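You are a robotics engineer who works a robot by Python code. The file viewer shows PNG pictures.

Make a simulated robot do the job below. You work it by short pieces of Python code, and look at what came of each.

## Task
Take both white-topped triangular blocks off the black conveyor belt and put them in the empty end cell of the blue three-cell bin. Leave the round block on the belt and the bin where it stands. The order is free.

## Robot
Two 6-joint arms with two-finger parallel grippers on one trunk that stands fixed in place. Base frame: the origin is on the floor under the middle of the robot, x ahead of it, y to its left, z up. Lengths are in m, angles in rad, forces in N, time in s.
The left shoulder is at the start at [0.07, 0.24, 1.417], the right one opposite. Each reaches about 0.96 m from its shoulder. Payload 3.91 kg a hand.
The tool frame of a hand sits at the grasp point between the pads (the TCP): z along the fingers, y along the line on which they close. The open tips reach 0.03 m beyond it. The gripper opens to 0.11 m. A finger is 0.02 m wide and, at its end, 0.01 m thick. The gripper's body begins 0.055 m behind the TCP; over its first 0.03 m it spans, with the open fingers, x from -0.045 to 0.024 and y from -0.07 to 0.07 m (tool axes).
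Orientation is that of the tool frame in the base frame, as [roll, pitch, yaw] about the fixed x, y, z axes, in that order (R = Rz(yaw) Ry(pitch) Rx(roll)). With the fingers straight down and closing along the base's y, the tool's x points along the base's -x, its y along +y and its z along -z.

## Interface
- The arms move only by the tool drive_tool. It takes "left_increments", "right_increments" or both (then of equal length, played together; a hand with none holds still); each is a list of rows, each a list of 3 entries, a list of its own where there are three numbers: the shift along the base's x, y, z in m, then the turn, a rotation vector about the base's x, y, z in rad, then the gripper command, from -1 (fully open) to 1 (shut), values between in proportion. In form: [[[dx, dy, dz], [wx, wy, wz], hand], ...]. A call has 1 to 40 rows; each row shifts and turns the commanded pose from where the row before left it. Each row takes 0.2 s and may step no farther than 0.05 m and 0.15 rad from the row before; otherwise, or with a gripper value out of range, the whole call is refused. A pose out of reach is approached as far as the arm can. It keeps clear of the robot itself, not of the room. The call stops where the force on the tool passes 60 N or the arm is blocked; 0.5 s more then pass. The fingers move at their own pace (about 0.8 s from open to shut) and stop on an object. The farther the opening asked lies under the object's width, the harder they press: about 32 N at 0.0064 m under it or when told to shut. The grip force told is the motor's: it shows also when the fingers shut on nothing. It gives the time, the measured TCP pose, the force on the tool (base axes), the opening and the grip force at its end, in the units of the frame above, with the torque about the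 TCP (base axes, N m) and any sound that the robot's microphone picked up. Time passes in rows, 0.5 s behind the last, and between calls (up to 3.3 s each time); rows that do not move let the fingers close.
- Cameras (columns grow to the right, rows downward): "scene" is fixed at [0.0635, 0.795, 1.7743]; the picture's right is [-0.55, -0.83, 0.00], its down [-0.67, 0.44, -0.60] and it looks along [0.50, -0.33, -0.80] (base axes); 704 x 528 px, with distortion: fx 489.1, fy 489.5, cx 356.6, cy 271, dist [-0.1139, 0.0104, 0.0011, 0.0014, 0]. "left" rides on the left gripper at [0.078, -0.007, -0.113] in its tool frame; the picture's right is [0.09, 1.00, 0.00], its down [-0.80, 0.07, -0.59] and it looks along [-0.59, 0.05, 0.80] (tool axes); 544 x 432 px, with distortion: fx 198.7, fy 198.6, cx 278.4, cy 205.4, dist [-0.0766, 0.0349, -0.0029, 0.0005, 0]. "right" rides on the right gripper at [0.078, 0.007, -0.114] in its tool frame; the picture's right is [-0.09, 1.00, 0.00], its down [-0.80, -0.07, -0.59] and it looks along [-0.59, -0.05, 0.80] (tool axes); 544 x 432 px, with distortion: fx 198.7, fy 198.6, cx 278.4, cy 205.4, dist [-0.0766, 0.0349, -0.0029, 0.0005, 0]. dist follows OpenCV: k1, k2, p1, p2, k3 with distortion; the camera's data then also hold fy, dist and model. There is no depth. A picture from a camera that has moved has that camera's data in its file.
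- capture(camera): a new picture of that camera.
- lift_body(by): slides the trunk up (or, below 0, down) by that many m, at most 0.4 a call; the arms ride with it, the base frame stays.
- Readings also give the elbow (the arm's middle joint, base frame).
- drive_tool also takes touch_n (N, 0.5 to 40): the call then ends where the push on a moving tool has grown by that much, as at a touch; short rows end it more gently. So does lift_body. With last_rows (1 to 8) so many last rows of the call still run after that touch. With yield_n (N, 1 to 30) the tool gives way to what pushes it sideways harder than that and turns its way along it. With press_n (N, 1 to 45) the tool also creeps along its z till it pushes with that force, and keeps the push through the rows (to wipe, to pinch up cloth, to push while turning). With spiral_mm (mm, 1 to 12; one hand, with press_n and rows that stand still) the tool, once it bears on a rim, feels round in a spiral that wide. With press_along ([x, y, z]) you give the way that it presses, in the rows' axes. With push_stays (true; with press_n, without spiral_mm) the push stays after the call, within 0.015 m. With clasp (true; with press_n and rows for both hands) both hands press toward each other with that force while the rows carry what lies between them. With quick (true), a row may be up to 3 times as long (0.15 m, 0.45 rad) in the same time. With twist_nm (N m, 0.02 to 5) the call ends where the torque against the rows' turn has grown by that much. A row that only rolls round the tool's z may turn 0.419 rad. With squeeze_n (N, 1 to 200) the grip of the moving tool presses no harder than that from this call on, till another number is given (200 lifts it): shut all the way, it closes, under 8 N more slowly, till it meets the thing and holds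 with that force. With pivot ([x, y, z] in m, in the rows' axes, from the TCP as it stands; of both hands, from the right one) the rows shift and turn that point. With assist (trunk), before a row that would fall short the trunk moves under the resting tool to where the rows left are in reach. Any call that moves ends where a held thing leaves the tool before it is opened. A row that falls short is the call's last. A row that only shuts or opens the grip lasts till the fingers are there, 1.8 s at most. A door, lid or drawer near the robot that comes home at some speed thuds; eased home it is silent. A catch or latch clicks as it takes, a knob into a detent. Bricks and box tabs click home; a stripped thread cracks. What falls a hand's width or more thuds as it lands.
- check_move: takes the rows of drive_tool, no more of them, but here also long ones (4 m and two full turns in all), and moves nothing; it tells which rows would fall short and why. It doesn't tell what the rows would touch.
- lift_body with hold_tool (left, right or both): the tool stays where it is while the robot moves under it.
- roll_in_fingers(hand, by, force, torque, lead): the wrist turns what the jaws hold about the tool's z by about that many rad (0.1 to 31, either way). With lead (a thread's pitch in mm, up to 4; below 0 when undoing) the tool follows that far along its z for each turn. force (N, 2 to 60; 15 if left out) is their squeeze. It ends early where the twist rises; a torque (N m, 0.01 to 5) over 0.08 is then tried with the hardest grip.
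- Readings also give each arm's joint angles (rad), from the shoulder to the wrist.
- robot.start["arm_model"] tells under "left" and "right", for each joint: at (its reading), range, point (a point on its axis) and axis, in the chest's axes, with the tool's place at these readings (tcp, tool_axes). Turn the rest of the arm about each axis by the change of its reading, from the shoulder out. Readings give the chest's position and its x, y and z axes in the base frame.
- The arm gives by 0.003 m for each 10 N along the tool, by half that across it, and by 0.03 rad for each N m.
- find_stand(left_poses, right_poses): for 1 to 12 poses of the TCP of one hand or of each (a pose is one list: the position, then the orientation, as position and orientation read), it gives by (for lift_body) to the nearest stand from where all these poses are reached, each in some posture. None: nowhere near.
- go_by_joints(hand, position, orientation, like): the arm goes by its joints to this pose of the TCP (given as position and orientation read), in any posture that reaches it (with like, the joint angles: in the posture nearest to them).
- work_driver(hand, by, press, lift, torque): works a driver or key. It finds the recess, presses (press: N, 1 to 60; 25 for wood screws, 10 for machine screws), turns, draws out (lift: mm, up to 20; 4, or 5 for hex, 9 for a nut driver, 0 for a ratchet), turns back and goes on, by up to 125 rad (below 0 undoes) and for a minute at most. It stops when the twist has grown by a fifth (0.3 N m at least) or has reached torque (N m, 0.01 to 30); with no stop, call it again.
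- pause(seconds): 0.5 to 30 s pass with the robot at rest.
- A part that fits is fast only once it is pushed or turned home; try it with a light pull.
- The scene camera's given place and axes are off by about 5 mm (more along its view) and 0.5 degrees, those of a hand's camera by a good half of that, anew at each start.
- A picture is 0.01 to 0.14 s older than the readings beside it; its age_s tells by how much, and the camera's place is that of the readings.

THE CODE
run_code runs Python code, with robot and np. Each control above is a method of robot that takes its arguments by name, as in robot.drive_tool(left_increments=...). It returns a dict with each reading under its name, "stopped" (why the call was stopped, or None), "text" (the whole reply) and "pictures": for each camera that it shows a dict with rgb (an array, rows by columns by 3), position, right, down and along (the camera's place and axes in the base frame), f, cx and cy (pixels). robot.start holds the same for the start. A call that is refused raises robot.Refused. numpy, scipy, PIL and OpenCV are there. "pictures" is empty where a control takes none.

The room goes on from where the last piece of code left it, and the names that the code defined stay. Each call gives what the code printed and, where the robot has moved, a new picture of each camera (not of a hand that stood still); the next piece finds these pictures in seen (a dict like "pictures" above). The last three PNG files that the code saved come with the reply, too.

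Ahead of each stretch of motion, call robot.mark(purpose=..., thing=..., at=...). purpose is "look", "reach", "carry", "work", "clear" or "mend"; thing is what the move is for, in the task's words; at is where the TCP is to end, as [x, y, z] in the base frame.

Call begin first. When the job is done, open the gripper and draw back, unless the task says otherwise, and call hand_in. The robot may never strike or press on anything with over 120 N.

Request:
begin()

```text
The code runs in /workdir/runs/start0.
clock: 0.0
left_position: [0.3582, 0.4115, 1.1683]
left_orientation: [-3.142, -0.002, -3.141]
left_wrist_force: [0.3, -0.6, -0.6]
left_moment: [0.02, 0.02, -0.04]
left_width: 0.1099
left_grasp_force: 0.0
left_joint angles: [-0.204, 1.593, 0.0, 2.353, 1.44, -1.41, 0.794]
left_elbow: [0.0897, 0.6498, 1.4253]
right_position: [0.7243, -0.2392, 1.1029]
right_orientation: [-3.14, 0.001, -3.14]
right_wrist_force: [-0.1, 0.9, -0.8]
right_moment: [-0.02, -0.01, 0.0]
right_width: 0.1101
right_grasp_force: 0.2
right_joint angles: [0.836, 0.0, 0.0, 1.182, 0.002, -2.016, 0.0]
right_elbow: [0.3903, -0.2401, 1.1564]
trunk travel left (down, up): [-0.912, 0.028]
chest position: [0.0042, 0.0016, 1.417]
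chest axes: [[1.0, 0.0, -0.0028], [0.0, 1.0, -0.0013], [0.0028, 0.0013, 1.0]]
at 0 s; pictures: scene, right, left
```

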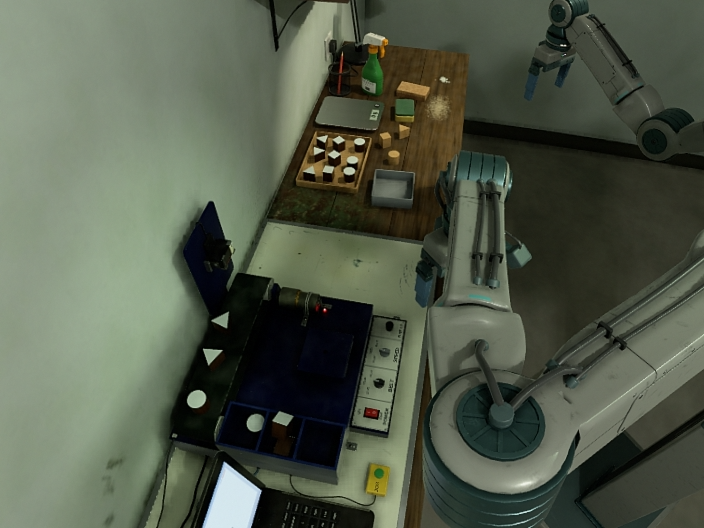

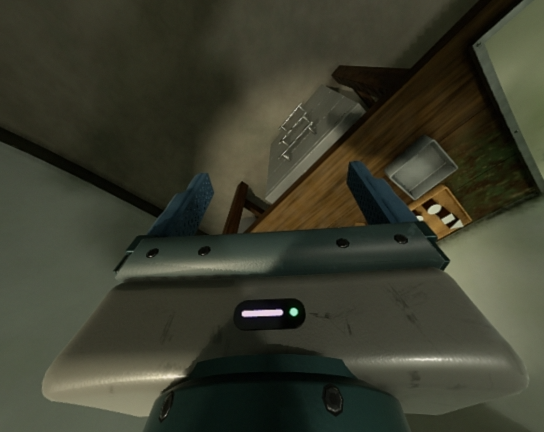

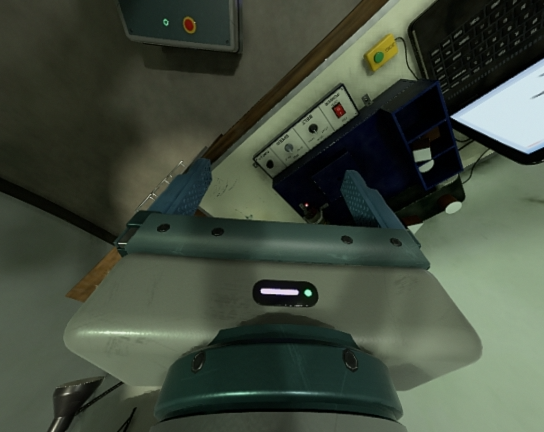

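```python
from PIL import Image
import cv2
P=robot.start['pictures']
for k,v in P.items():
    print(k,{a:(b if a!='rgb' else b.shape) for a,b in v.items()})
print({k:v for k,v in robot.start.items() if k not in('pictures',)})
def crop(pic,box,s,name,gamma=1.0):
    im=pic['rgb'][box[1]:box[3],box[0]:box[2]].astype(np.float32)/255
    im=(im**gamma*255).astype(np.uint8)
    im=cv2.resize(im,None,fx=s,fy=s,interpolation=cv2.INTER_CUBIC)
    Image.fromarray(im).save(name)
crop(P['scene'],(160,250,420,500),4,'a.png',0.55)
crop(P['left'],(240,20,544,250),4,'b.png',0.55)
```

```text
scene {'position': array([0.0635, 0.795 , 1.7743]), 'right': array([-0.5515, -0.8342,  0.    ]), 'down': array([-0.6658,  0.4402, -0.6025]), 'along': array([ 0.5026, -0.3323, -0.7981]), 'f': 489.1, 'cx': 356.6, 'cy': 271.0, 'fy': 489.5, 'dist': array([-0.1139,  0.0104,  0.0011,  0.0014,  0.    ]), 'model': 'radial', 'age_s': 0.024, 'rgb': (528, 704, 3)}
right {'position': array([ 0.6457, -0.2311,  1.2163]), 'right': array([ 0.0877,  0.9962, -0.003 ]), 'down': array([ 0.8018, -0.0688,  0.5936]), 'along': array([ 0.5911, -0.0545, -0.8047]), 'f': 198.7, 'cx': 278.4, 'cy': 205.4, 'fy': 198.6, 'dist': array([-0.0766,  0.0349, -0.0029,  0.0005,  0.    ]), 'model': 'radial', 'age_s': 0.054, 'rgb': (432, 544, 3)}
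left {'position': array([0.2796, 0.4044, 1.2835]), 'right': array([-0.0881,  0.9961, -0.0016]), 'down': array([0.8012, 0.0719, 0.5939]), 'along': array([ 0.5918,  0.0511, -0.8045]), 'f': 198.7, 'cx': 278.4, 'cy': 205.4, 'fy': 198.6, 'dist': array([-0.0766,  0.0349, -0.0029,  0.0005,  0.    ]), 'model': 'radial', 'age_s': 0.051, 'rgb': (432, 544, 3)}
{'stopped': None, 'text': 'clock: 0.0\nleft_position: [0.3582, 0.4115, 1.1683]\nleft_orientation: [-3.142, -0.002, -3.141]\nleft_wrist_force: [0.3, -0.6, -0.6]\nleft_moment: [0.02, 0.02, -0.04]\nleft_width: 0.1099\nleft_grasp_force: 0.0\nleft_joint angles: [-0.204, 1.593, 0.0, 2.353, 1.44, -1.41, 0.794]\nleft_elbow: [0.0897, 0.6498, 1.4253]\nright_position: [0.7243, -0.2392, 1.1029]\nright_orientation: [-3.14, 0.001, -3.14]\nright_wrist_force: [-0.1, 0.9, -0.8]\nright_moment: [-0.02, -0.01, 0.0]\nright_width: 0.1101\nright_grasp_force: 0.2\nright_joint angles: [0.836, 0.0, 0.0, 1.182, 0.002, -2.016, 0.0]\nright_elbow: [0.3903, -0.2401, 1.1564]\ntrunk travel left (down, up): [-0.912, 0.028]\nchest position: [0.0042, 0.0016, 1.417]\nchest axes: [[1.0, 0.0, -0.0028], [0.0, 1.0, -0.0013], [0.0028, 0.0013, 1.0]]', 'clock': 0.0, 'left_position': [0.3582, 0.4115, 1.1683], 'left_orientation': [-3.142, -0.002, -3.141], 'left_wrist_force': [0.3, -0.6, -0.6], 'left_moment': [0.02, 0.02, -0.04], 'left_width': 0.1099, 'left_grasp_force': 0.0, 'left_joint angles': [-0.204, 1.593, 0.0, 2.353, 1.44, -1.41, 0.794], 'left_elbow': [0.0897, 0.6498, 1.4253], 'right_position': [0.7243, -0.2392, 1.1029], 'right_orientation': [-3.14, 0.001, -3.14], 'right_wrist_force': [-0.1, 0.9, -0.8], 'right_moment': [-0.02, -0.01, 0.0], 'right_width': 0.1101, 'right_grasp_force': 0.2, 'right_joint angles': [0.836, 0.0, 0.0, 1.182, 0.002, -2.016, 0.0], 'right_elbow':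 [0.3903, -0.2401, 1.1564], 'trunk travel left (down, up)': [-0.912, 0.028], 'chest position': [0.0042, 0.0016, 1.417], 'chest axes': [[1.0, 0.0, -0.0028], [0.0, 1.0, -0.0013], [0.0028, 0.0013, 1.0]], 'arm_model': {'left': {'at': [-0.20455, 1.59331, 0.0, 2.3527, 1.44007, -1.41005, 0.79447], 'range': [[-1.15192, 2.96706], [-0.40143, 2.56563], [0.0, 0.0], [0.03491, 2.51327], [-2.86234, 2.86234], [-2.00713, 2.00713], [-3.00197, 3.00197]], 'point': [[0.066, 0.1639, 0.0011], [0.066, 0.2381, 0.0012], [0.0665, 0.3611, 0.0041], [0.0874, 0.648, 0.0068], [0.181, 0.5811, -0.014], [0.3504, 0.4087, -0.0528], [0.3506, 0.4088, -0.1078]], 'axis': [[0.0, -1.0, -0.0013], [0.9797, 0.0003, -0.2003], [0.0, 0.0, 0.0], [-0.2003, 0.0238, -0.9794], [-0.692, 0.7042, 0.1586], [-0.7137, -0.7004, -0.0042], [-0.0039, -0.0019, 1.0]], 'slides': [False, False, False, False, False, False, False], 'tcp': [0.3512, 0.409, -0.2428], 'tool_axes': [[-1.0, 0.0003, -0.0039], [0.0003, 1.0, 0.0019], [0.0039, 0.0019, -1.0]]}, 'right': {'at': [0.83671, 0.0007, 0.0, 1.18194, 0.00105, -2.01603, 0.00052], 'range': [[-1.15192, 2.96706], [-0.40143, 2.56563], [0.0, 0.0], [0.03491, 2.51327], [-2.86234, 2.86234], [-2.00713, 2.00713], [-3.00197, 3.00197]], 'point': [[0.066, -0.1677, 0.0007], [0.066, -0.2419, 0.0006], [0.1575, -0.2419, -0.0816], [0.3845, -0.2418, -0.2583], [0.4969, -0.2419, -0.2262], [0.7173, -0.2421, -0.1195], [0.7176, -0.242, -0.1745]], 'axis': [[0.0, -1.0, -0.0013], [-0.6678, 0.001, -0.7444], [0.0, 0.0, 0.0], [-0.0006, -1.0, -0.0008], [0.9002, -0.0009, 0.4356], [-0.0001, -1.0, -0.0018], [0.0054, 0.0018, -1.0]], 'slides': [False, False, False, False, False, False, False], 'tcp': [0.7183, -0.2418, -0.3095], 'tool_axes': [[-1.0, 0.0006, -0.0054], [0.0006, 1.0, 0.0018], [0.0054, 0.0018, -1.0]]}}}
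at 0 s; pictures: a.png, b.png
```

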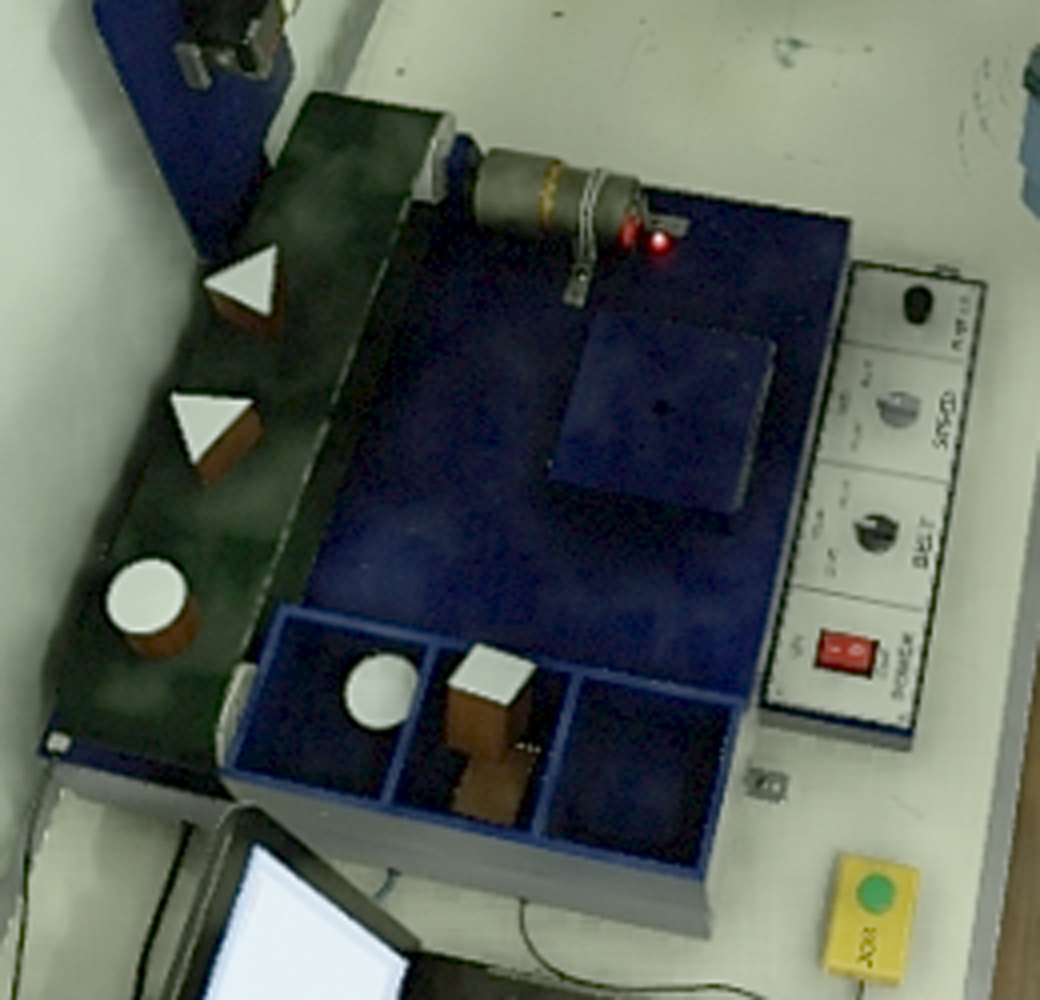

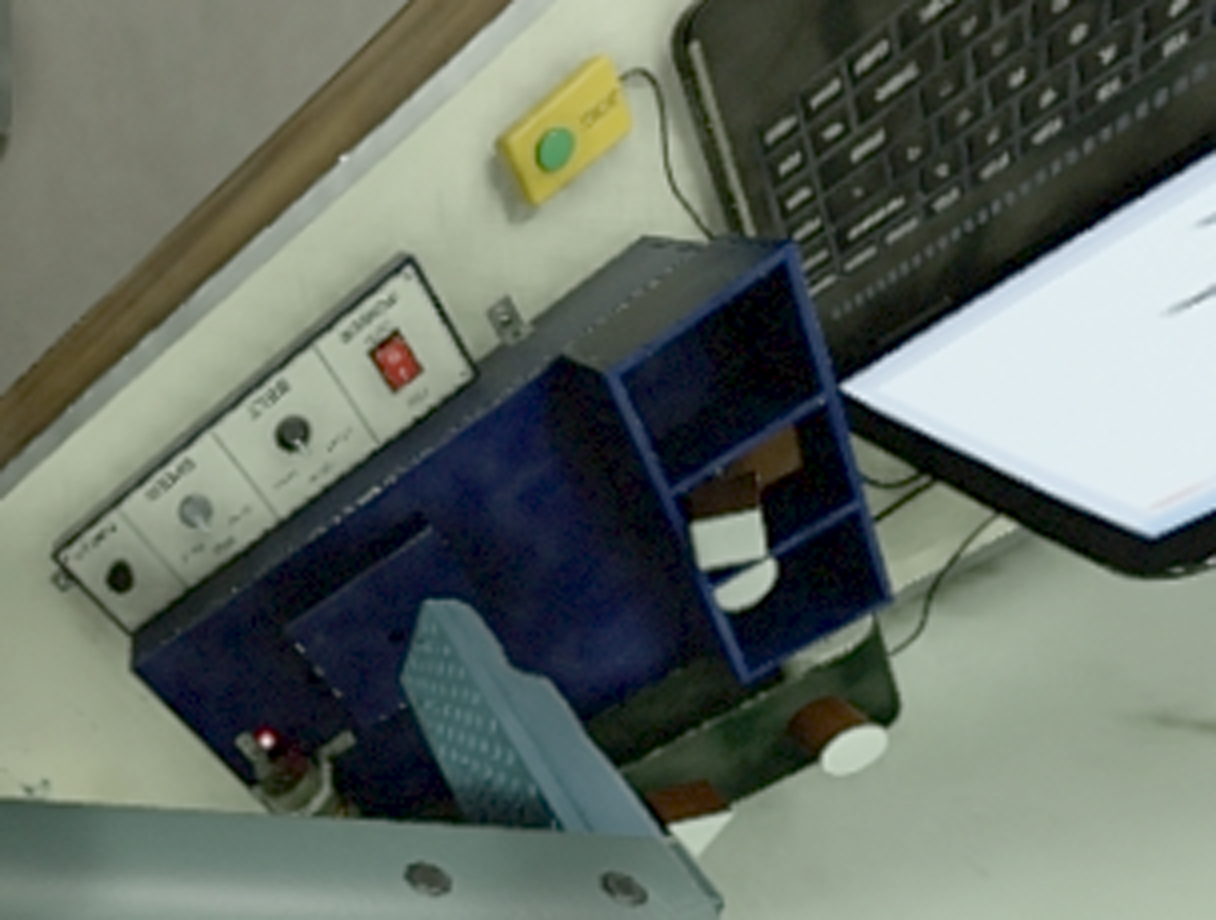

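```python
def ray(pic,u,v):
    K=np.array([[pic['f'],0,pic['cx']],[0,pic['fy'],pic['cy']],[0,0,1]])
    p=cv2.undistortPointsIter(np.array([[[u,v]]],float),K,np.array(pic['dist']),None,None,(3,100,1e-9))[0,0]
    d=p[0]*np.array(pic['right'])+p[1]*np.array(pic['down'])+np.array(pic['along'])
    return np.array(pic['position']),d/np.linalg.norm(d)
def proj(pic,X):
    X=np.atleast_2d(X)-pic['position']
    R=np.array([pic['right'],pic['down'],pic['along']])
    K=np.array([[pic['f'],0,pic['cx']],[0,pic['fy'],pic['cy']],[0,0,1]])
    return cv2.projectPoints((X@R.T),np.zeros(3),np.zeros(3),K,np.array(pic['dist']))[0][:,0]
def tri(*rays):
    A=np.zeros((3,3));b=np.zeros(3)
    for o,d in rays:
        M=np.eye(3)-np.outer(d,d);A+=M;b+=M@o
    X=np.linalg.solve(A,b)
    return X,[round(float(np.linalg.norm(np.cross(X-o,d))),4) for o,d in rays]
def atz(r,z):
    o,d=r;return o+d*(z-o[2])/d[2]
def uc(box,s,X,Y): return box[0]+(X+.5)/s-.5, box[1]+(Y+.5)/s-.5
S0=P['scene'];L0=P['left']
sa=lambda X,Y:ray(S0,*uc((160,250),4,X,Y))
lb=lambda X,Y:ray(L0,*uc((240,20),4,X,Y))
np.set_printoptions(precision=4,suppress=True)
for n,a,b in [('belt-in',(283,605),(745,683)),('belt-out',(222,772),(890,598)),('emp-in',(748,700),(608,374)),('emp-out',(706,877),(793,243)),
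 ('div-in',(578,673),(672,494)),('div-out',(538,835),(828,397)),
 ('round',(147,596),(853,750)),('green',(876,892),(555,148)),('led',(659,241),(265,738)),('power',(847,654),(396,362)),('basecorner',(850,220),(135,665)),('tri2c',(254,402),(733,812)),('screen',(257,845),(840,387)),('cube',(492,673),(730,540)),('platehole',(661,407),(397,636))]:
    print(n,*tri(sa(*a),lb(*b)))
crop(S0,(185,295,255,375),12,'a.png',0.6)
crop(S0,(160,180,300,340),6,'b.png',0.5)
```

```text
belt-in [0.5058 0.8    0.8672] [0.0003, 0.0003]
belt-out [0.4449 0.8607 0.864 ] [0.0018, 0.0018]
emp-in [0.3405 0.6342 0.8677] [0.0006, 0.0006]
emp-out [0.2801 0.6948 0.8694] [0.0016, 0.0016]
div-in [0.3957 0.695  0.8674] [0.0011, 0.0011]
div-out [0.3391 0.7495 0.8698] [0.0002, 0.0002]
round [0.5227 0.8528 0.9109] [0.0003, 0.0003]
green [0.2514 0.616  0.7658] [0.0023, 0.0023]
led [0.6219 0.5167 0.8021] [0.0002, 0.0002]
power [0.3632 0.558  0.7653] [0.0014, 0.0014]
basecorner [0.5707 0.4146 0.8003] [0.0022, 0.0022]
tri2c [0.5582 0.7688 0.9468] [0.0081, 0.0081]
screen [0.3892 0.8527 0.7834] [0.0469, 0.0469]
cube [0.4133 0.7306 0.88  ] [0.001, 0.001]
platehole [0.5116 0.5801 0.835 ] [0.0008, 0.0008]
at 0 s; pictures: a.png, b.png
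```

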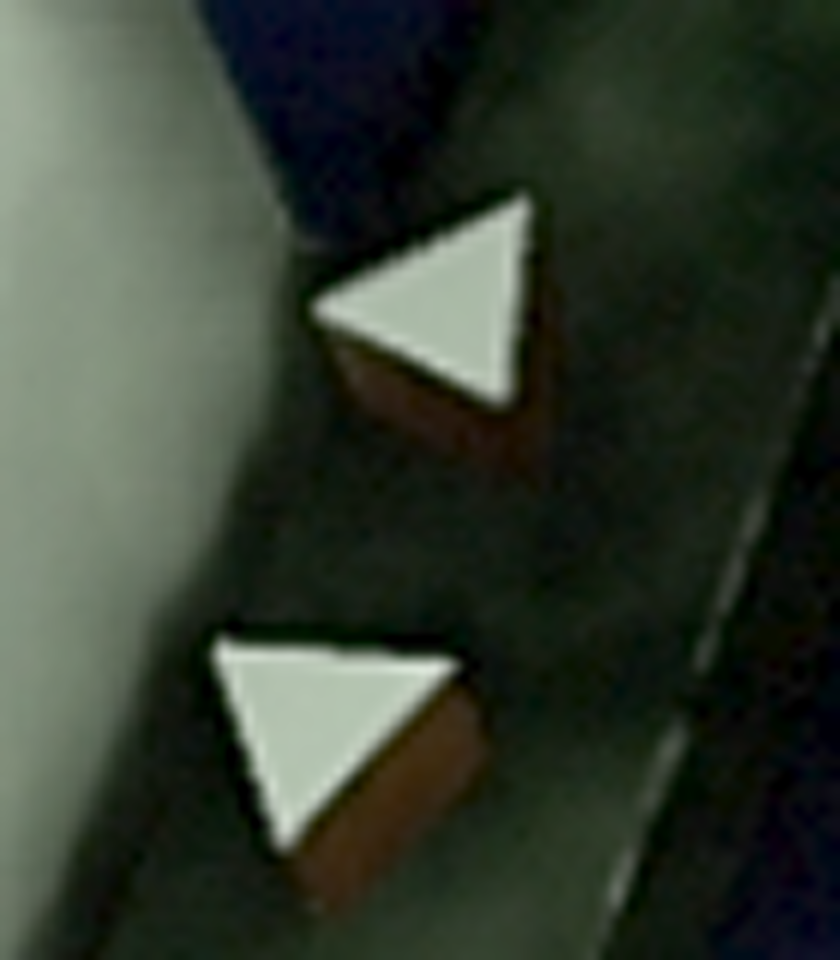

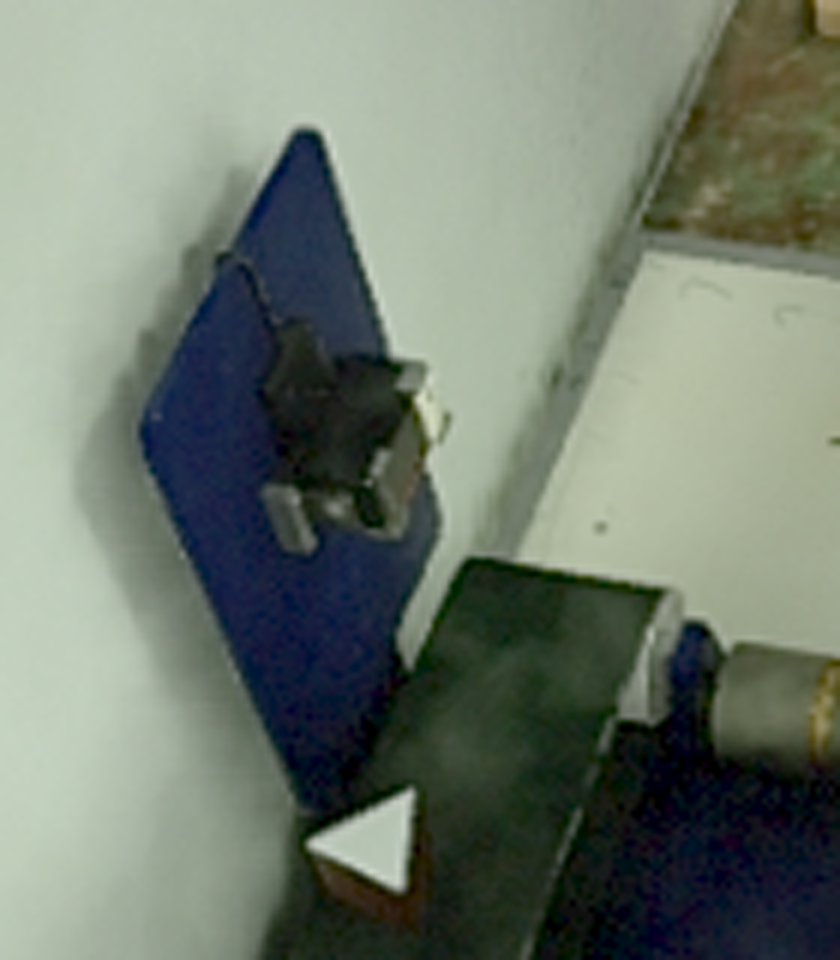

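```python
U=np.array([1,-1,0])/2**.5;V=np.array([1,1,0])/2**.5
uv=lambda X:np.array([X@U,X@V,X[2]])
s12=lambda X,Y:ray(S0,*uc((185,295),12,X,Y))
s6=lambda X,Y:ray(S0,*uc((160,180),6,X,Y))
TA=np.array([atz(s12(*p),0.911) for p in [(303,308),(534,188),(512,412)]])
TB=np.array([atz(s12(*p),0.911) for p in [(208,637),(467,660),(281,860)]])
for T in (TA,TB):
    print(T,T.mean(0),uv(T.mean(0)),[np.linalg.norm(T[i]-T[i-1]) for i in range(3)],[np.degrees(np.arctan2(*(T[i]-T.mean(0))[1::-1])) for i in range(3)])
def under(X,r):
    return tri((X,np.array([0,0,1.])),r)
print('heights',under(TB[1],s12(492,745)),under(TB[2],s12(320,925)),under(TA[2],s12(545,490)))
for z in (0.87,0.88):
  print('belt',[uv(atz(sa(*p),z)) for p in [(313,93),(445,114),(55,722),(215,770),(330,420),(105,545),(200,262)]])
# plate
def atv(r,v):
    o,d=r;return o+d*(v-o@V)/(d@V)
for v in (1.01,1.02,1.03):
    print('plate',v,[uv(atv(s6(*p),v)) for p in [(140,425),(305,125),(305,810),(440,520)]])
for n,p in dict(bi=[0.5058,0.8,.867],bo=[.4449,.8607,.864],ei=[.3405,.6342,.868],eo=[.2801,.6948,.869],di=[.3957,.695,.867],do=[.3391,.7495,.87],rd=[.5227,.8528,.911],cube=[.4133,.7306,.88]).items(): print(n,uv(np.array(p)))
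print('wall',[uv(atz(ray(S0,*p),0.745)) for p in [(266,219),(245,270),(147,515),(160,470)]])
crop(S0,(120,400,420,528),4,'a.png',0.6)
crop(L0,(380,120,480,245),9,'b.png',0.5)
crop(L0,(0,300,200,432),5,'c.png',0.6)
```

```text
[[0.6689 0.7609 0.911 ]
 [0.6692 0.7164 0.911 ]
 [0.6297 0.7387 0.911 ]] [0.6559 0.7387 0.911 ] [-0.0585  0.9861  0.911 ] [np.float64(0.044996291547405615), np.float64(0.0445093763846116), np.float64(0.045343557879569646)] [np.float64(59.775037463355375), np.float64(-59.250815718744754), np.float64(179.88063412275687)]
[[0.618  0.8005 0.911 ]
 [0.5902 0.7652 0.911 ]
 [0.5733 0.8066 0.911 ]] [0.5938 0.7908 0.911 ] [-0.1392  0.9791  0.911 ] [np.float64(0.0451775216887007), np.float64(0.044921828790584095), np.float64(0.04468661253080992)] [np.float64(21.88339201956771), np.float64(-98.10251828357691), np.float64(142.4325654755784)]
heights (array([0.5903, 0.7663, 0.8825]), [0.0011, 0.0011]) (array([0.5733, 0.8064, 0.8862]), [0.0002, 0.0002]) (array([0.6297, 0.7387, 0.8842]), [0.0, 0.0])
belt [array([0.0912, 1.0133, 0.87  ]), array([0.0922, 0.9327, 0.87  ]), array([-0.2898,  1.0101,  0.87  ]), array([-0.2941,  0.9261,  0.87  ]), array([-0.108 ,  0.9325,  0.87  ]), array([-0.199 ,  1.0215,  0.87  ]), array([-0.0314,  1.0354,  0.87  ])]
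belt [array([0.0844, 1.0088, 0.88  ]), array([0.0854, 0.9291, 0.88  ]), array([-0.2923,  1.0057,  0.88  ]), array([-0.2965,  0.9226,  0.88  ]), array([-0.1125,  0.9289,  0.88  ]), array([-0.2025,  1.0169,  0.88  ]), array([-0.0368,  1.0307,  0.88  ])]
plate 1.01 [array([-0.0551,  1.01  ,  1.1274]), array([0.0715, 1.01  , 1.1255]), array([-0.0573,  1.01  ,  0.9212]), array([0.0755, 1.01  , 0.916 ])]
plate 1.02 [array([-0.0436,  1.02  ,  1.1114]), array([0.0861, 1.02  , 1.1094]), array([-0.0459,  1.02  ,  0.9   ]), array([0.0902, 1.02  , 0.8947])]
plate 1.03 [array([-0.0322,  1.03  ,  1.0953]), array([0.1007, 1.03  , 1.0933]), array([-0.0345,  1.03  ,  0.8789]), array([0.105 , 1.03  , 0.8734])]
bi [-0.208   0.9233  0.867 ]
bo [-0.294   0.9232  0.864 ]
ei [-0.2077  0.6892  0.868 ]
eo [-0.2932  0.6894  0.869 ]
di [-0.2116  0.7712  0.867 ]
do [-0.2902  0.7698  0.87  ]
rd [-0.2334  0.9726  0.911 ]
cube [-0.2244  0.8089  0.88  ]
wall [array([0.376 , 1.0562, 0.745 ]), array([0.1882, 1.0539, 0.745 ]), array([-0.4353,  1.0507,  0.745 ]), array([-0.3452,  1.0602,  0.745 ])]
at 0 s; pictures: a.png, b.png, c.png
```

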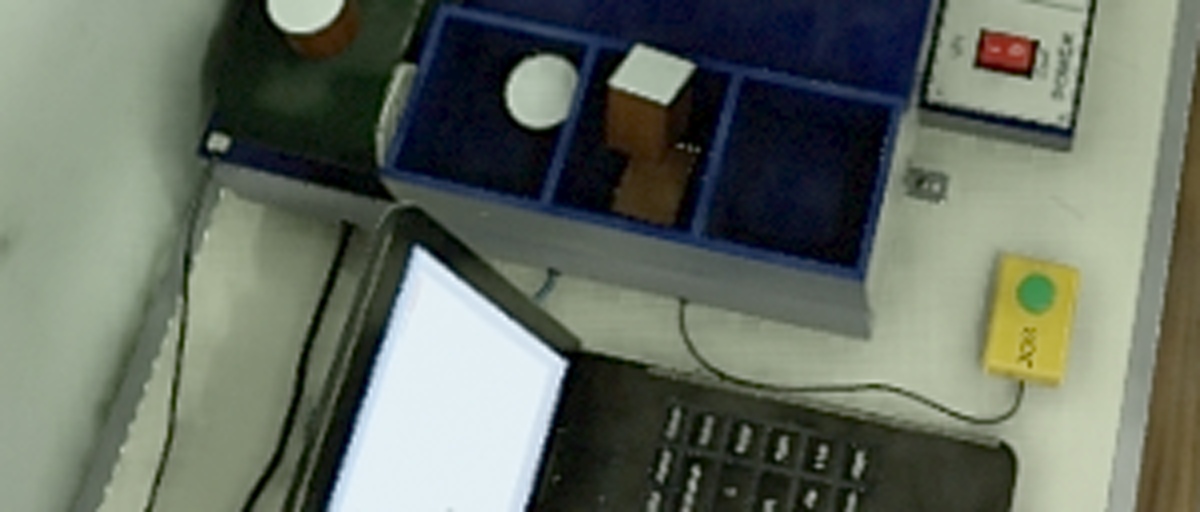

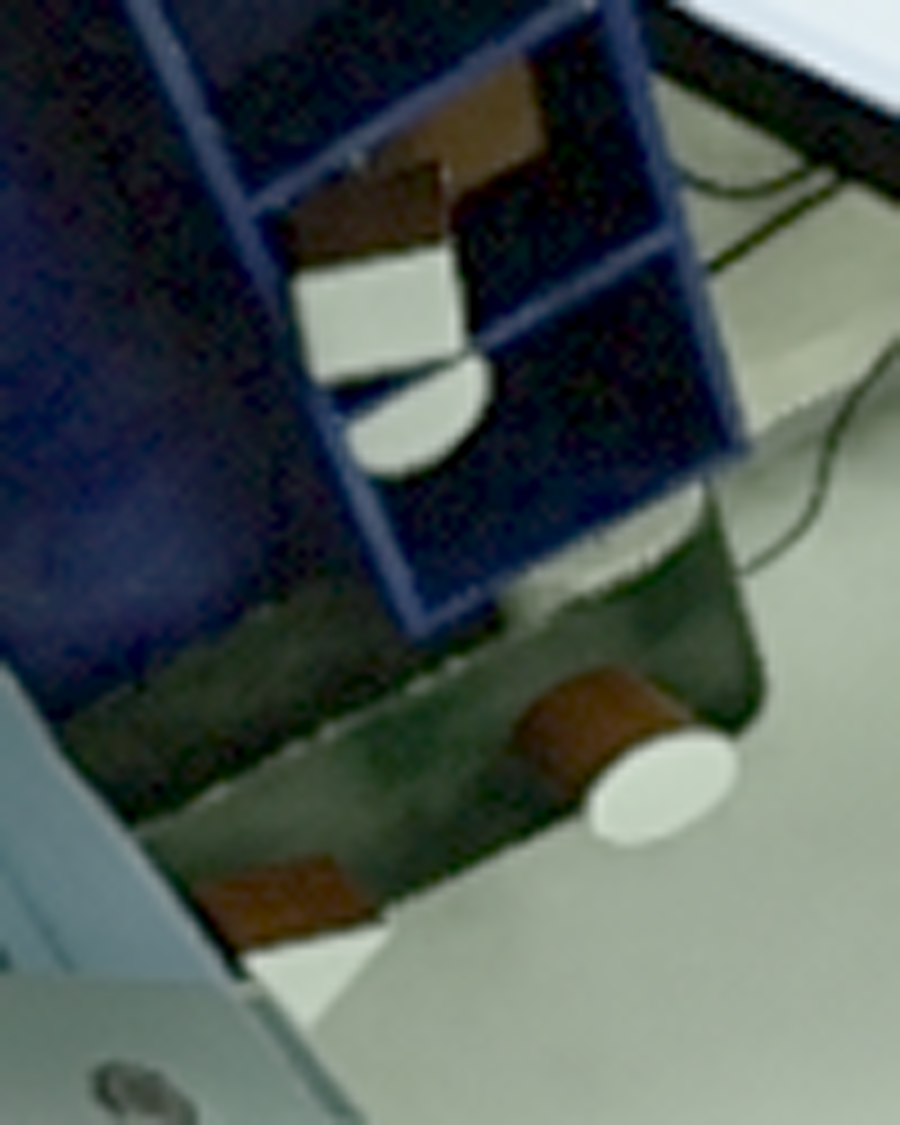

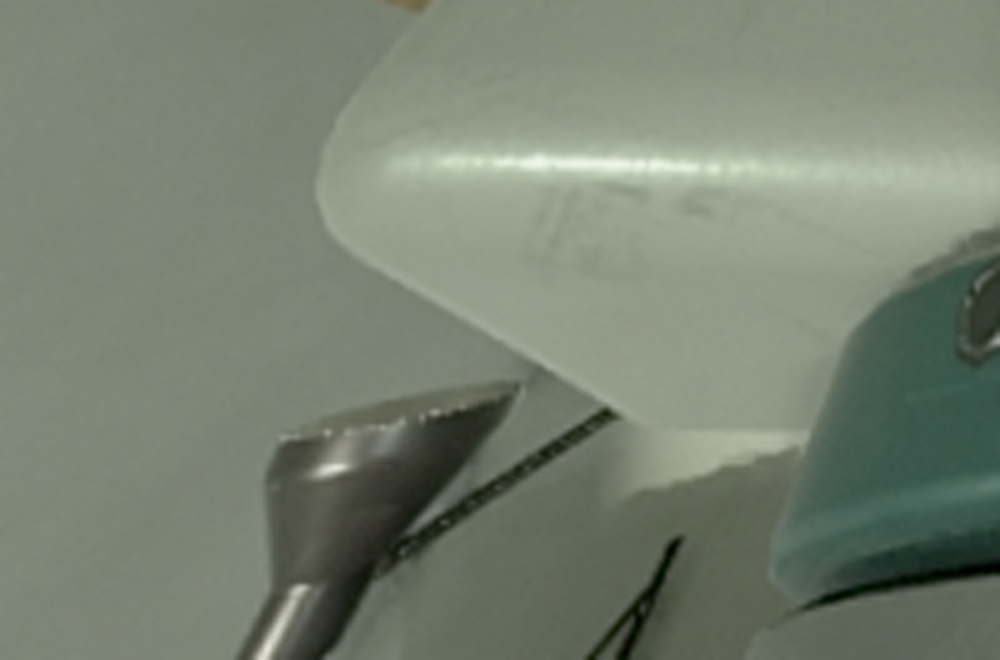

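```python
l9=lambda X,Y:ray(L0,*uc((380,120),9,X,Y))
print('round in bin',[uv(tri(sa(383,691),l9(415,408))[0])],tri(sa(383,691),l9(415,408))[1])
print('round',uv(tri(sa(147,596),l9(662,788))[0]))
for a,b in [((467,660),(238,957)),((281,860),(392,922)),((208,637),(312,1035)),((320,925),(330,855))]:
    print('TB',tri(s12(*a),l9(*b)))
print('screen',uv(tri(sa(257,845),lb(1155,538))[0]),tri(sa(257,845),lb(1155,538))[1])
print('bin foot',under(np.array([.3405,.6342,.868]),lb(562,355)),under(np.array([.2801,.6948,.868]),lb(715,238)),under(np.array([.2801,.6948,.868]),lb(645,236)),under(np.array([.2801,.6948,.868]),sa(711,937)))
def atu(r,u):
    o,d=r;return o+d*(u-o@U)/(d@U)
for p in [(265,485),(310,550),(400,535),(445,420),(420,365),(285,320),(370,480)]:
    print(p,[uv(atv(s6(*p),v)) for v in (1.025,1.0,0.975,0.95)])
crop(S0,(500,0,640,115),8,'a.png',0.6)
crop(S0,(400,200,545,320),8,'b.png',0.6)
crop(L0,(100,140,450,290),4,'c.png',0.6)
```

```text
round in bin [array([-0.234 ,  0.8659,  0.8491])] [0.0004, 0.0004]
round [-0.2336  0.9723  0.9115]
TB (array([0.5914, 0.7651, 0.9098]), [0.0004, 0.0004])
TB (array([0.576 , 0.8065, 0.9077]), [0.0007, 0.0007])
TB (array([0.6172, 0.8004, 0.913 ]), [0.0004, 0.0004])
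TB (array([0.5782, 0.8064, 0.8765]), [0.0006, 0.0006])
screen [-0.3412  0.8675  0.9551] [0.0003, 0.0003]
bin foot (array([0.3408, 0.6341, 0.8138]), [0.0003, 0.0003]) (array([0.28  , 0.6948, 0.809 ]), [0.0001, 0.0001]) (array([0.2815, 0.6948, 0.7402]), [0.0014, 0.0014]) (array([0.2806, 0.696 , 0.7622]), [0.0013, 0.0013])
(265, 485) [array([0.0068, 1.025 , 1.0186]), array([-0.0245,  1.    ,  1.0638]), array([-0.0559,  0.975 ,  1.109 ]), array([-0.0872,  0.95  ,  1.1542])]
(310, 550) [array([0.0166, 1.025 , 0.9701]), array([-0.0154,  1.    ,  1.0182]), array([-0.0473,  0.975 ,  1.0663]), array([-0.0792,  0.95  ,  1.1144])]
(400, 535) [array([0.0696, 1.025 , 0.9105]), array([0.0345, 1.    , 0.9621]), array([-0.0006,  0.975 ,  1.0138]), array([-0.0357,  0.95  ,  1.0655])]
(445, 420) [array([0.1216, 1.025 , 0.9161]), array([0.0833, 1.    , 0.9675]), array([0.0451, 0.975 , 1.0188]), array([0.0069, 0.95  , 1.0701])]
(420, 365) [array([0.1164, 1.025 , 0.9543]), array([0.0785, 1.    , 1.0033]), array([0.0406, 0.975 , 1.0524]), array([0.0027, 0.95  , 1.1014])]
(285, 320) [array([0.0478, 1.025 , 1.0556]), array([0.014 , 1.    , 1.0986]), array([-0.0198,  0.975 ,  1.1416]), array([-0.0536,  0.95  ,  1.1846])]
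(370, 480) [array([0.0633, 1.025 , 0.9514]), array([0.0285, 1.    , 1.0006]), array([-0.0062,  0.975 ,  1.0498]), array([-0.0409,  0.95  ,  1.0991])]
at 0 s; pictures: a.png, b.png, c.png
```

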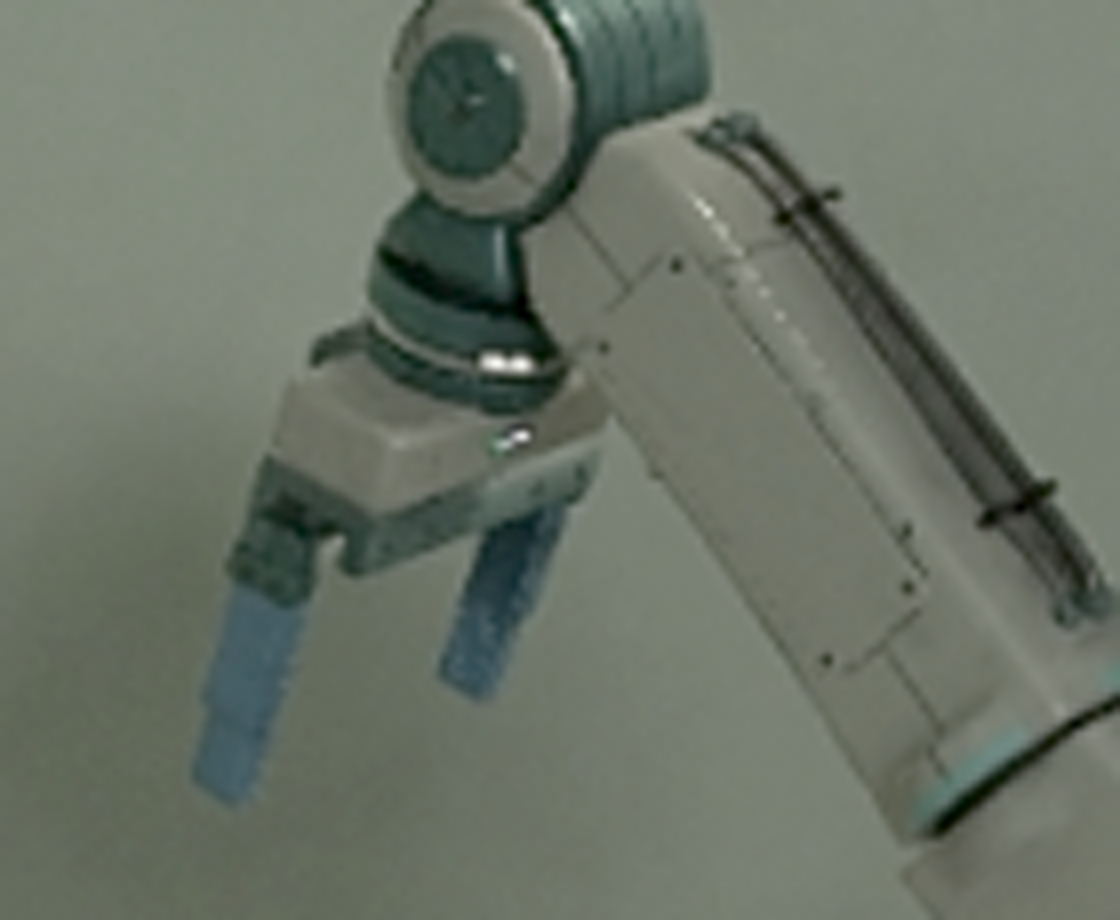

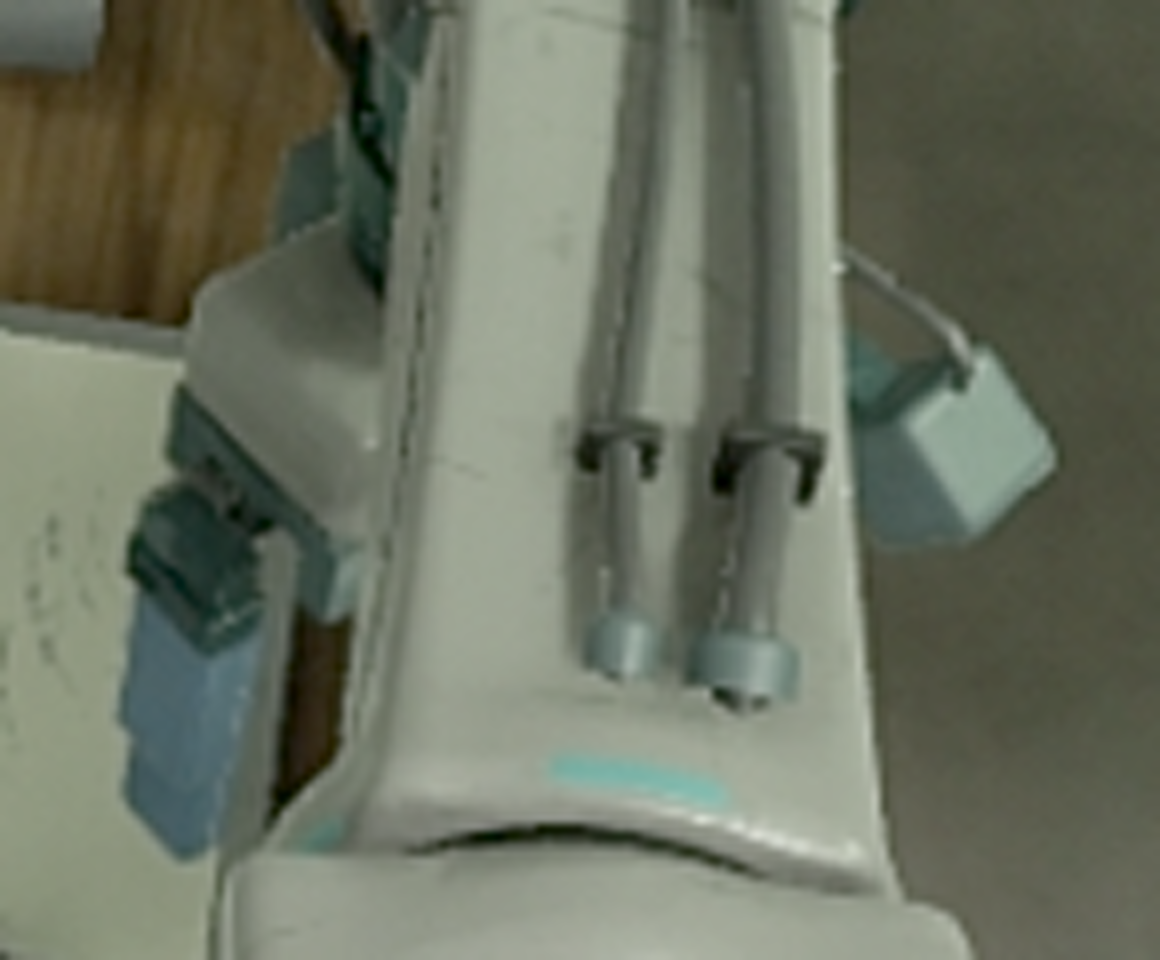

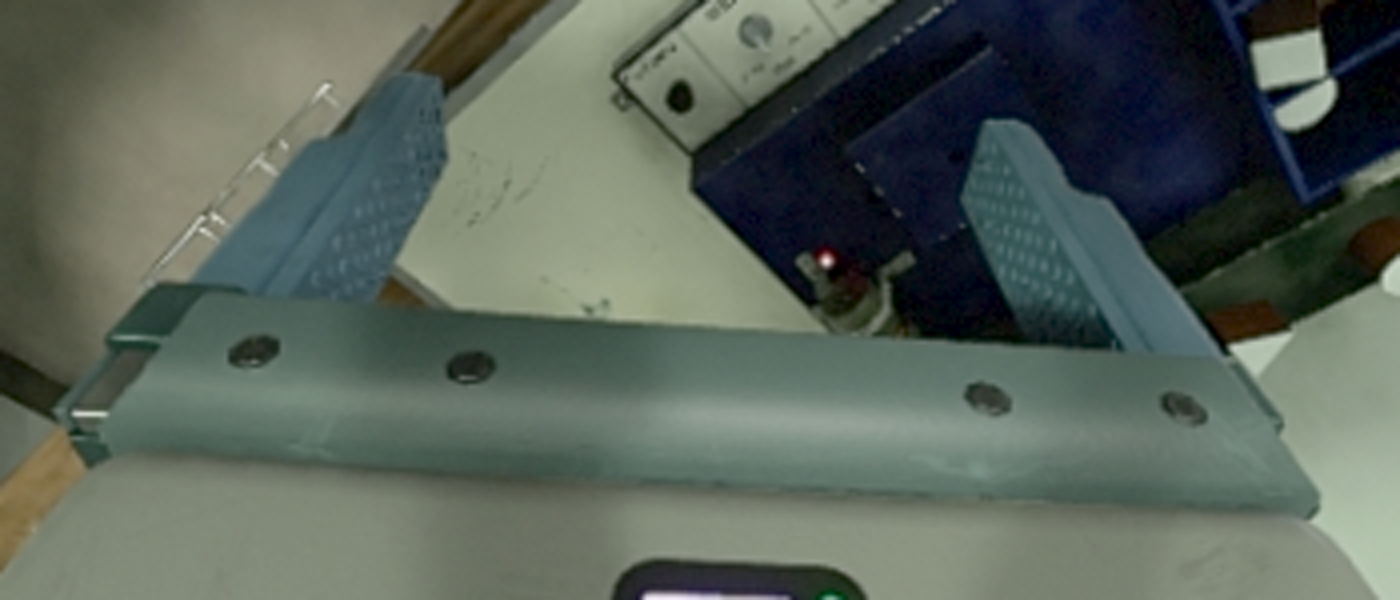

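```python
from scipy.spatial.transform import Rotation as Rot
st=robot.start
p0=np.array(st['left_position']);R0=Rot.from_euler('xyz',st['left_orientation'])
lc=lambda X,Y:ray(L0,*uc((100,140),4,X,Y))
def tool_at(r,axis,val,p=p0,R=R0):
    o=R.inv().apply(r[0]-p);d=R.inv().apply(r[1]);return o+d*(val-o[axis])/d[axis]
for p in [(985,122),(1025,122),(1045,145),(1070,185),(1085,196),(1110,198),(1225,355),(1120,348),(442,78),(398,73),(345,132),(308,143),(195,280)]:
    print(p,tool_at(lc(*p),0,0.01),tool_at(lc(*p),1,0.055*np.sign(p[0]-700)))
for p in [(962,200),(1025,340),(447,160),(378,298)]: print(p,tool_at(lc(*p),1,0.055*np.sign(p[0]-700)))
for p in [(64,340),(482,350),(120,255),(428,270)]: print('body',tool_at(ray(L0,*p),0,0.026))
def Rt(ydeg,tilt):
    # tool y toward ydeg; tilt leans the hand back toward the camera side
    return Rot.from_euler('z',ydeg-90,degrees=True)*Rot.from_euler('y',180-tilt,degrees=True)
print(Rt(135,20).as_matrix())
W=lambda u,v,z:u*U+v*V+np.array([0,0,z])
poses=[list(W(-.0585,.98,.922))+list(Rt(120,20).as_euler('xyz')),list(W(-.139,.979,.922))+list(Rt(142,0).as_euler('xyz')),list(W(-.25,.73,.855))+list(Rt(135,0).as_euler('xyz')),list(W(-.25,.73,.855))+list(Rt(135,20).as_euler('xyz'))]
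poses=[[float(x) for x in p] for p in poses]
print(robot.find_stand(left_poses=poses))
for p in poses: print(robot.find_stand(left_poses=[p])['text'])
```

```text
(985, 122) [0.01   0.0551 0.0341] [0.0101 0.055  0.0339]
(1025, 122) [0.01   0.0643 0.0358] [0.019  0.055  0.0162]
(1045, 145) [0.01   0.0652 0.0258] [0.0198 0.055  0.0058]
(1070, 185) [0.01   0.0647 0.0102] [ 0.0193  0.055  -0.0067]
(1085, 196) [0.01   0.0662 0.0065] [ 0.0205  0.055  -0.0121]
(1110, 198) [0.01   0.071  0.0066] [ 0.0241  0.055  -0.0184]
(1225, 355) [ 0.01    0.071  -0.0352] [ 0.0241  0.055  -0.0515]
(1120, 348) [ 0.01    0.0553 -0.035 ] [ 0.0103  0.055  -0.0354]
(442, 78) [ 0.01   -0.0564  0.0339] [ 0.012  -0.055   0.0296]
(398, 73) [ 0.01   -0.0656  0.0347] [ 0.0224 -0.055   0.0077]
(345, 132) [ 0.01   -0.0665  0.0088] [ 0.0233 -0.055  -0.0152]
(308, 143) [ 0.01   -0.0711  0.004 ] [ 0.0273 -0.055  -0.0259]
(195, 280) [ 0.01   -0.0705 -0.0342] [ 0.0268 -0.055  -0.054 ]
(962, 200) [-0.0086  0.055   0.0332]
(1025, 340) [-0.0089  0.055  -0.0124]
(447, 160) [-0.0047 -0.055   0.0267]
(378, 298) [-0.0066 -0.055  -0.0158]
body [ 0.026  -0.0495 -0.099 ]
body [ 0.026   0.0483 -0.0981]
body [ 0.026  -0.0528 -0.0761]
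body [ 0.026   0.0496 -0.0751]
[[-0.6645 -0.7071  0.2418]
 [-0.6645  0.7071  0.2418]
 [-0.342  -0.     -0.9397]]
{'stopped': None, 'text': 'by: None', 'by': None, 'pictures': {}}
by: -0.3
by: None
by: -0.1
by: 0.0
at 0 s; pictures: scene
```

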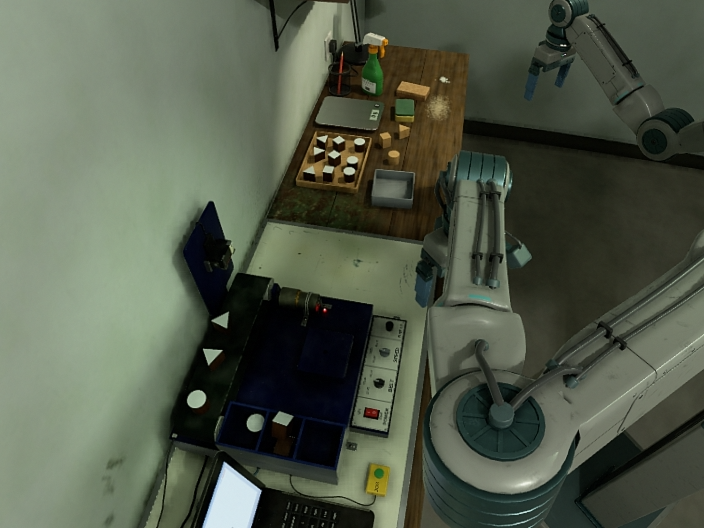

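```python
from scipy.optimize import least_squares
AM=st['arm_model']['left']
def fk(q,chest):
    R=np.eye(3);t=np.zeros(3);pts=[]
    for i in range(7):
        p=np.array(AM['point'][i]);a=np.array(AM['axis'][i])
        pts.append(R@p+t+chest)
        if np.linalg.norm(a)<.5: continue
        Ri=Rot.from_rotvec(a/np.linalg.norm(a)*(q[i]-AM['at'][i])).as_matrix()
        t=R@(p-Ri@p)+t;R=R@Ri
    return R@np.array(AM['tcp'])+t+chest,R@np.array(AM['tool_axes']).T,np.array(pts)
idx=[0,1,3,4,5,6];rg=np.array(AM['range'])[idx]
def ik(p,R,chest,q0):
    def full(x): q=np.zeros(7);q[idx]=x;return q
    def f(x):
        a,b,_=fk(full(x),chest);return np.r_[a-p,0.3*Rot.from_matrix(b@R.as_matrix().T).as_rotvec()]
    s=least_squares(f,np.clip(np.array(q0)[idx],rg[:,0]+1e-3,rg[:,1]-1e-3),bounds=(rg[:,0],rg[:,1]))
    return full(s.x),np.linalg.norm(s.fun)
ch0=np.array(st['chest position']);q0=np.array(st['left_joint angles'])
print(fk(q0,ch0)[0])
from scipy.spatial.transform import Slerp
def track(pa,Ra,pb,Rb,chest,q,n=10):
    sl=Slerp([0,1],Rot.concatenate([Ra,Rb]));qs=[]
    for s in np.linspace(0,1,n+1)[1:]:
        q,e=ik(pa+(pb-pa)*s,sl(s),chest,q);qs.append(q)
    return q,e,np.array(qs)
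for dz in (-.15,-.2,-.25,-.3,-.35):
    ch=ch0+[0,0,dz]
    for nm,p,y in (('A',W(-.0585,.978,.922),120),('B',W(-.139,.97,.922),142),('bin',W(-.25,.72,.86),135)):
        for tl in (15,20,25,30):
            q,e,_=track(p0+[0,0,dz],R0,p,Rt(y,tl),ch,q0,6)
            if e<1e-3: print(dz,nm,tl,q.round(2),'elbow uv',uv(fk(q,ch)[2][3]).round(2))
```

```text
[0.3555 0.4105 1.1743]
-0.15 B 15 [ 0.68  0.86  0.    0.83  0.54 -1.46  0.37] elbow uv [-0.21  0.57  1.07]
-0.15 B 20 [ 0.6   0.88  0.    0.93  0.55 -1.4   0.43] elbow uv [-0.23  0.56  1.06]
-0.15 B 25 [ 0.53  0.89  0.    1.01  0.54 -1.33  0.49] elbow uv [-0.24  0.55  1.06]
-0.15 B 30 [ 0.46  0.9   0.    1.08  0.52 -1.26  0.55] elbow uv [-0.26  0.54  1.05]
-0.2 A 30 [-1.14  2.3   0.    1.08  2.66 -0.31  0.07] elbow uv [-0.16  0.62  1.31]
-0.2 B 15 [ 0.72  0.89  0.    0.9   0.54 -1.56  0.38] elbow uv [-0.21  0.58  1.04]
-0.2 B 20 [ 0.64  0.91  0.    0.99  0.56 -1.49  0.44] elbow uv [-0.23  0.57  1.03]
-0.2 B 25 [ 0.57  0.93  0.    1.07  0.56 -1.42  0.49] elbow uv [-0.25  0.56  1.02]
-0.2 B 30 [ 0.5   0.95  0.    1.14  0.55 -1.35  0.55] elbow uv [-0.26  0.55  1.02]
-0.25 A 15 [-1.14  2.35  0.    0.87  2.81 -0.78 -0.05] elbow uv [-0.14  0.62  1.27]
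-0.25 A 20 [-1.09  2.32  0.    0.97  2.72 -0.64  0.01] elbow uv [-0.15  0.61  1.28]
-0.25 A 25 [-1.04  2.3   0.    1.05  2.62 -0.51  0.08] elbow uv [-0.16  0.61  1.29]
-0.25 A 30 [-1.01  2.27  0.    1.13  2.48 -0.39  0.19] elbow uv [-0.18  0.61  1.29]
-0.25 B 15 [ 0.78  0.91  0.    0.94  0.53 -1.65  0.37] elbow uv [-0.21  0.58  1.01]
-0.25 B 20 [ 0.7   0.94  0.    1.03  0.56 -1.59  0.43] elbow uv [-0.23  0.58  1.  ]
-0.25 B 25 [ 0.63  0.96  0.    1.11  0.57 -1.52  0.49] elbow uv [-0.25  0.57  0.99]
-0.25 B 30 [ 0.55  0.98  0.    1.19  0.56 -1.44  0.54] elbow uv [-0.26  0.56  0.99]
-0.3 A 15 [-1.04  2.34  0.    0.89  2.72 -0.85 -0.01] elbow uv [-0.15  0.61  1.25]
-0.3 A 20 [-0.98  2.31  0.    0.99  2.63 -0.72  0.05] elbow uv [-0.16  0.6   1.26]
-0.3 A 25 [-0.93  2.29  0.    1.07  2.52 -0.6   0.13] elbow uv [-0.18  0.6   1.26]
-0.3 A 30 [-0.89  2.26  0.    1.15  2.37 -0.48  0.25] elbow uv [-0.19  0.59  1.27]
-0.3 B 15 [-0.93  2.22  0.    0.96  2.46 -0.87  0.44] elbow uv [-0.2   0.6   1.25]
-0.3 B 20 [-0.87  2.19  0.    1.05  2.3  -0.77  0.56] elbow uv [-0.22  0.59  1.26]
-0.3 B 25 [ 0.71  0.98  0.    1.13  0.55 -1.61  0.46] elbow uv [-0.24  0.58  0.96]
-0.3 B 30 [-0.78  2.14  0.    1.21  1.9  -0.62  0.87] elbow uv [-0.24  0.58  1.26]
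-0.35 A 15 [-0.95  2.34  0.    0.88  2.67 -0.94  0.01] elbow uv [-0.15  0.6   1.22]
-0.35 A 20 [-0.88  2.32  0.    0.98  2.58 -0.81  0.08] elbow uv [-0.17  0.59  1.23]
-0.35 A 25 [-0.83  2.29  0.    1.07  2.47 -0.69  0.16] elbow uv [-0.19  0.59  1.24]
-0.35 A 30 [-0.79  2.25  0.    1.15  2.33 -0.58  0.26] elbow uv [-0.21  0.58  1.24]
-0.35 B 15 [-0.83  2.22  0.    0.95  2.41 -0.96  0.45] elbow uv [-0.21  0.59  1.22]
-0.35 B 20 [-0.77  2.19  0.    1.05  2.26 -0.86  0.56] elbow uv [-0.23  0.58  1.23]
-0.35 B 25 [-0.72  2.16  0.    1.13  2.09 -0.78  0.68] elbow uv [-0.24  0.58  1.23]
-0.35 B 30 [-0.67  2.14  0.    1.21  1.9  -0.72  0.83] elbow uv [-0.26  0.57  1.23]
at 0 s; pictures: none, as the robot has not moved
```

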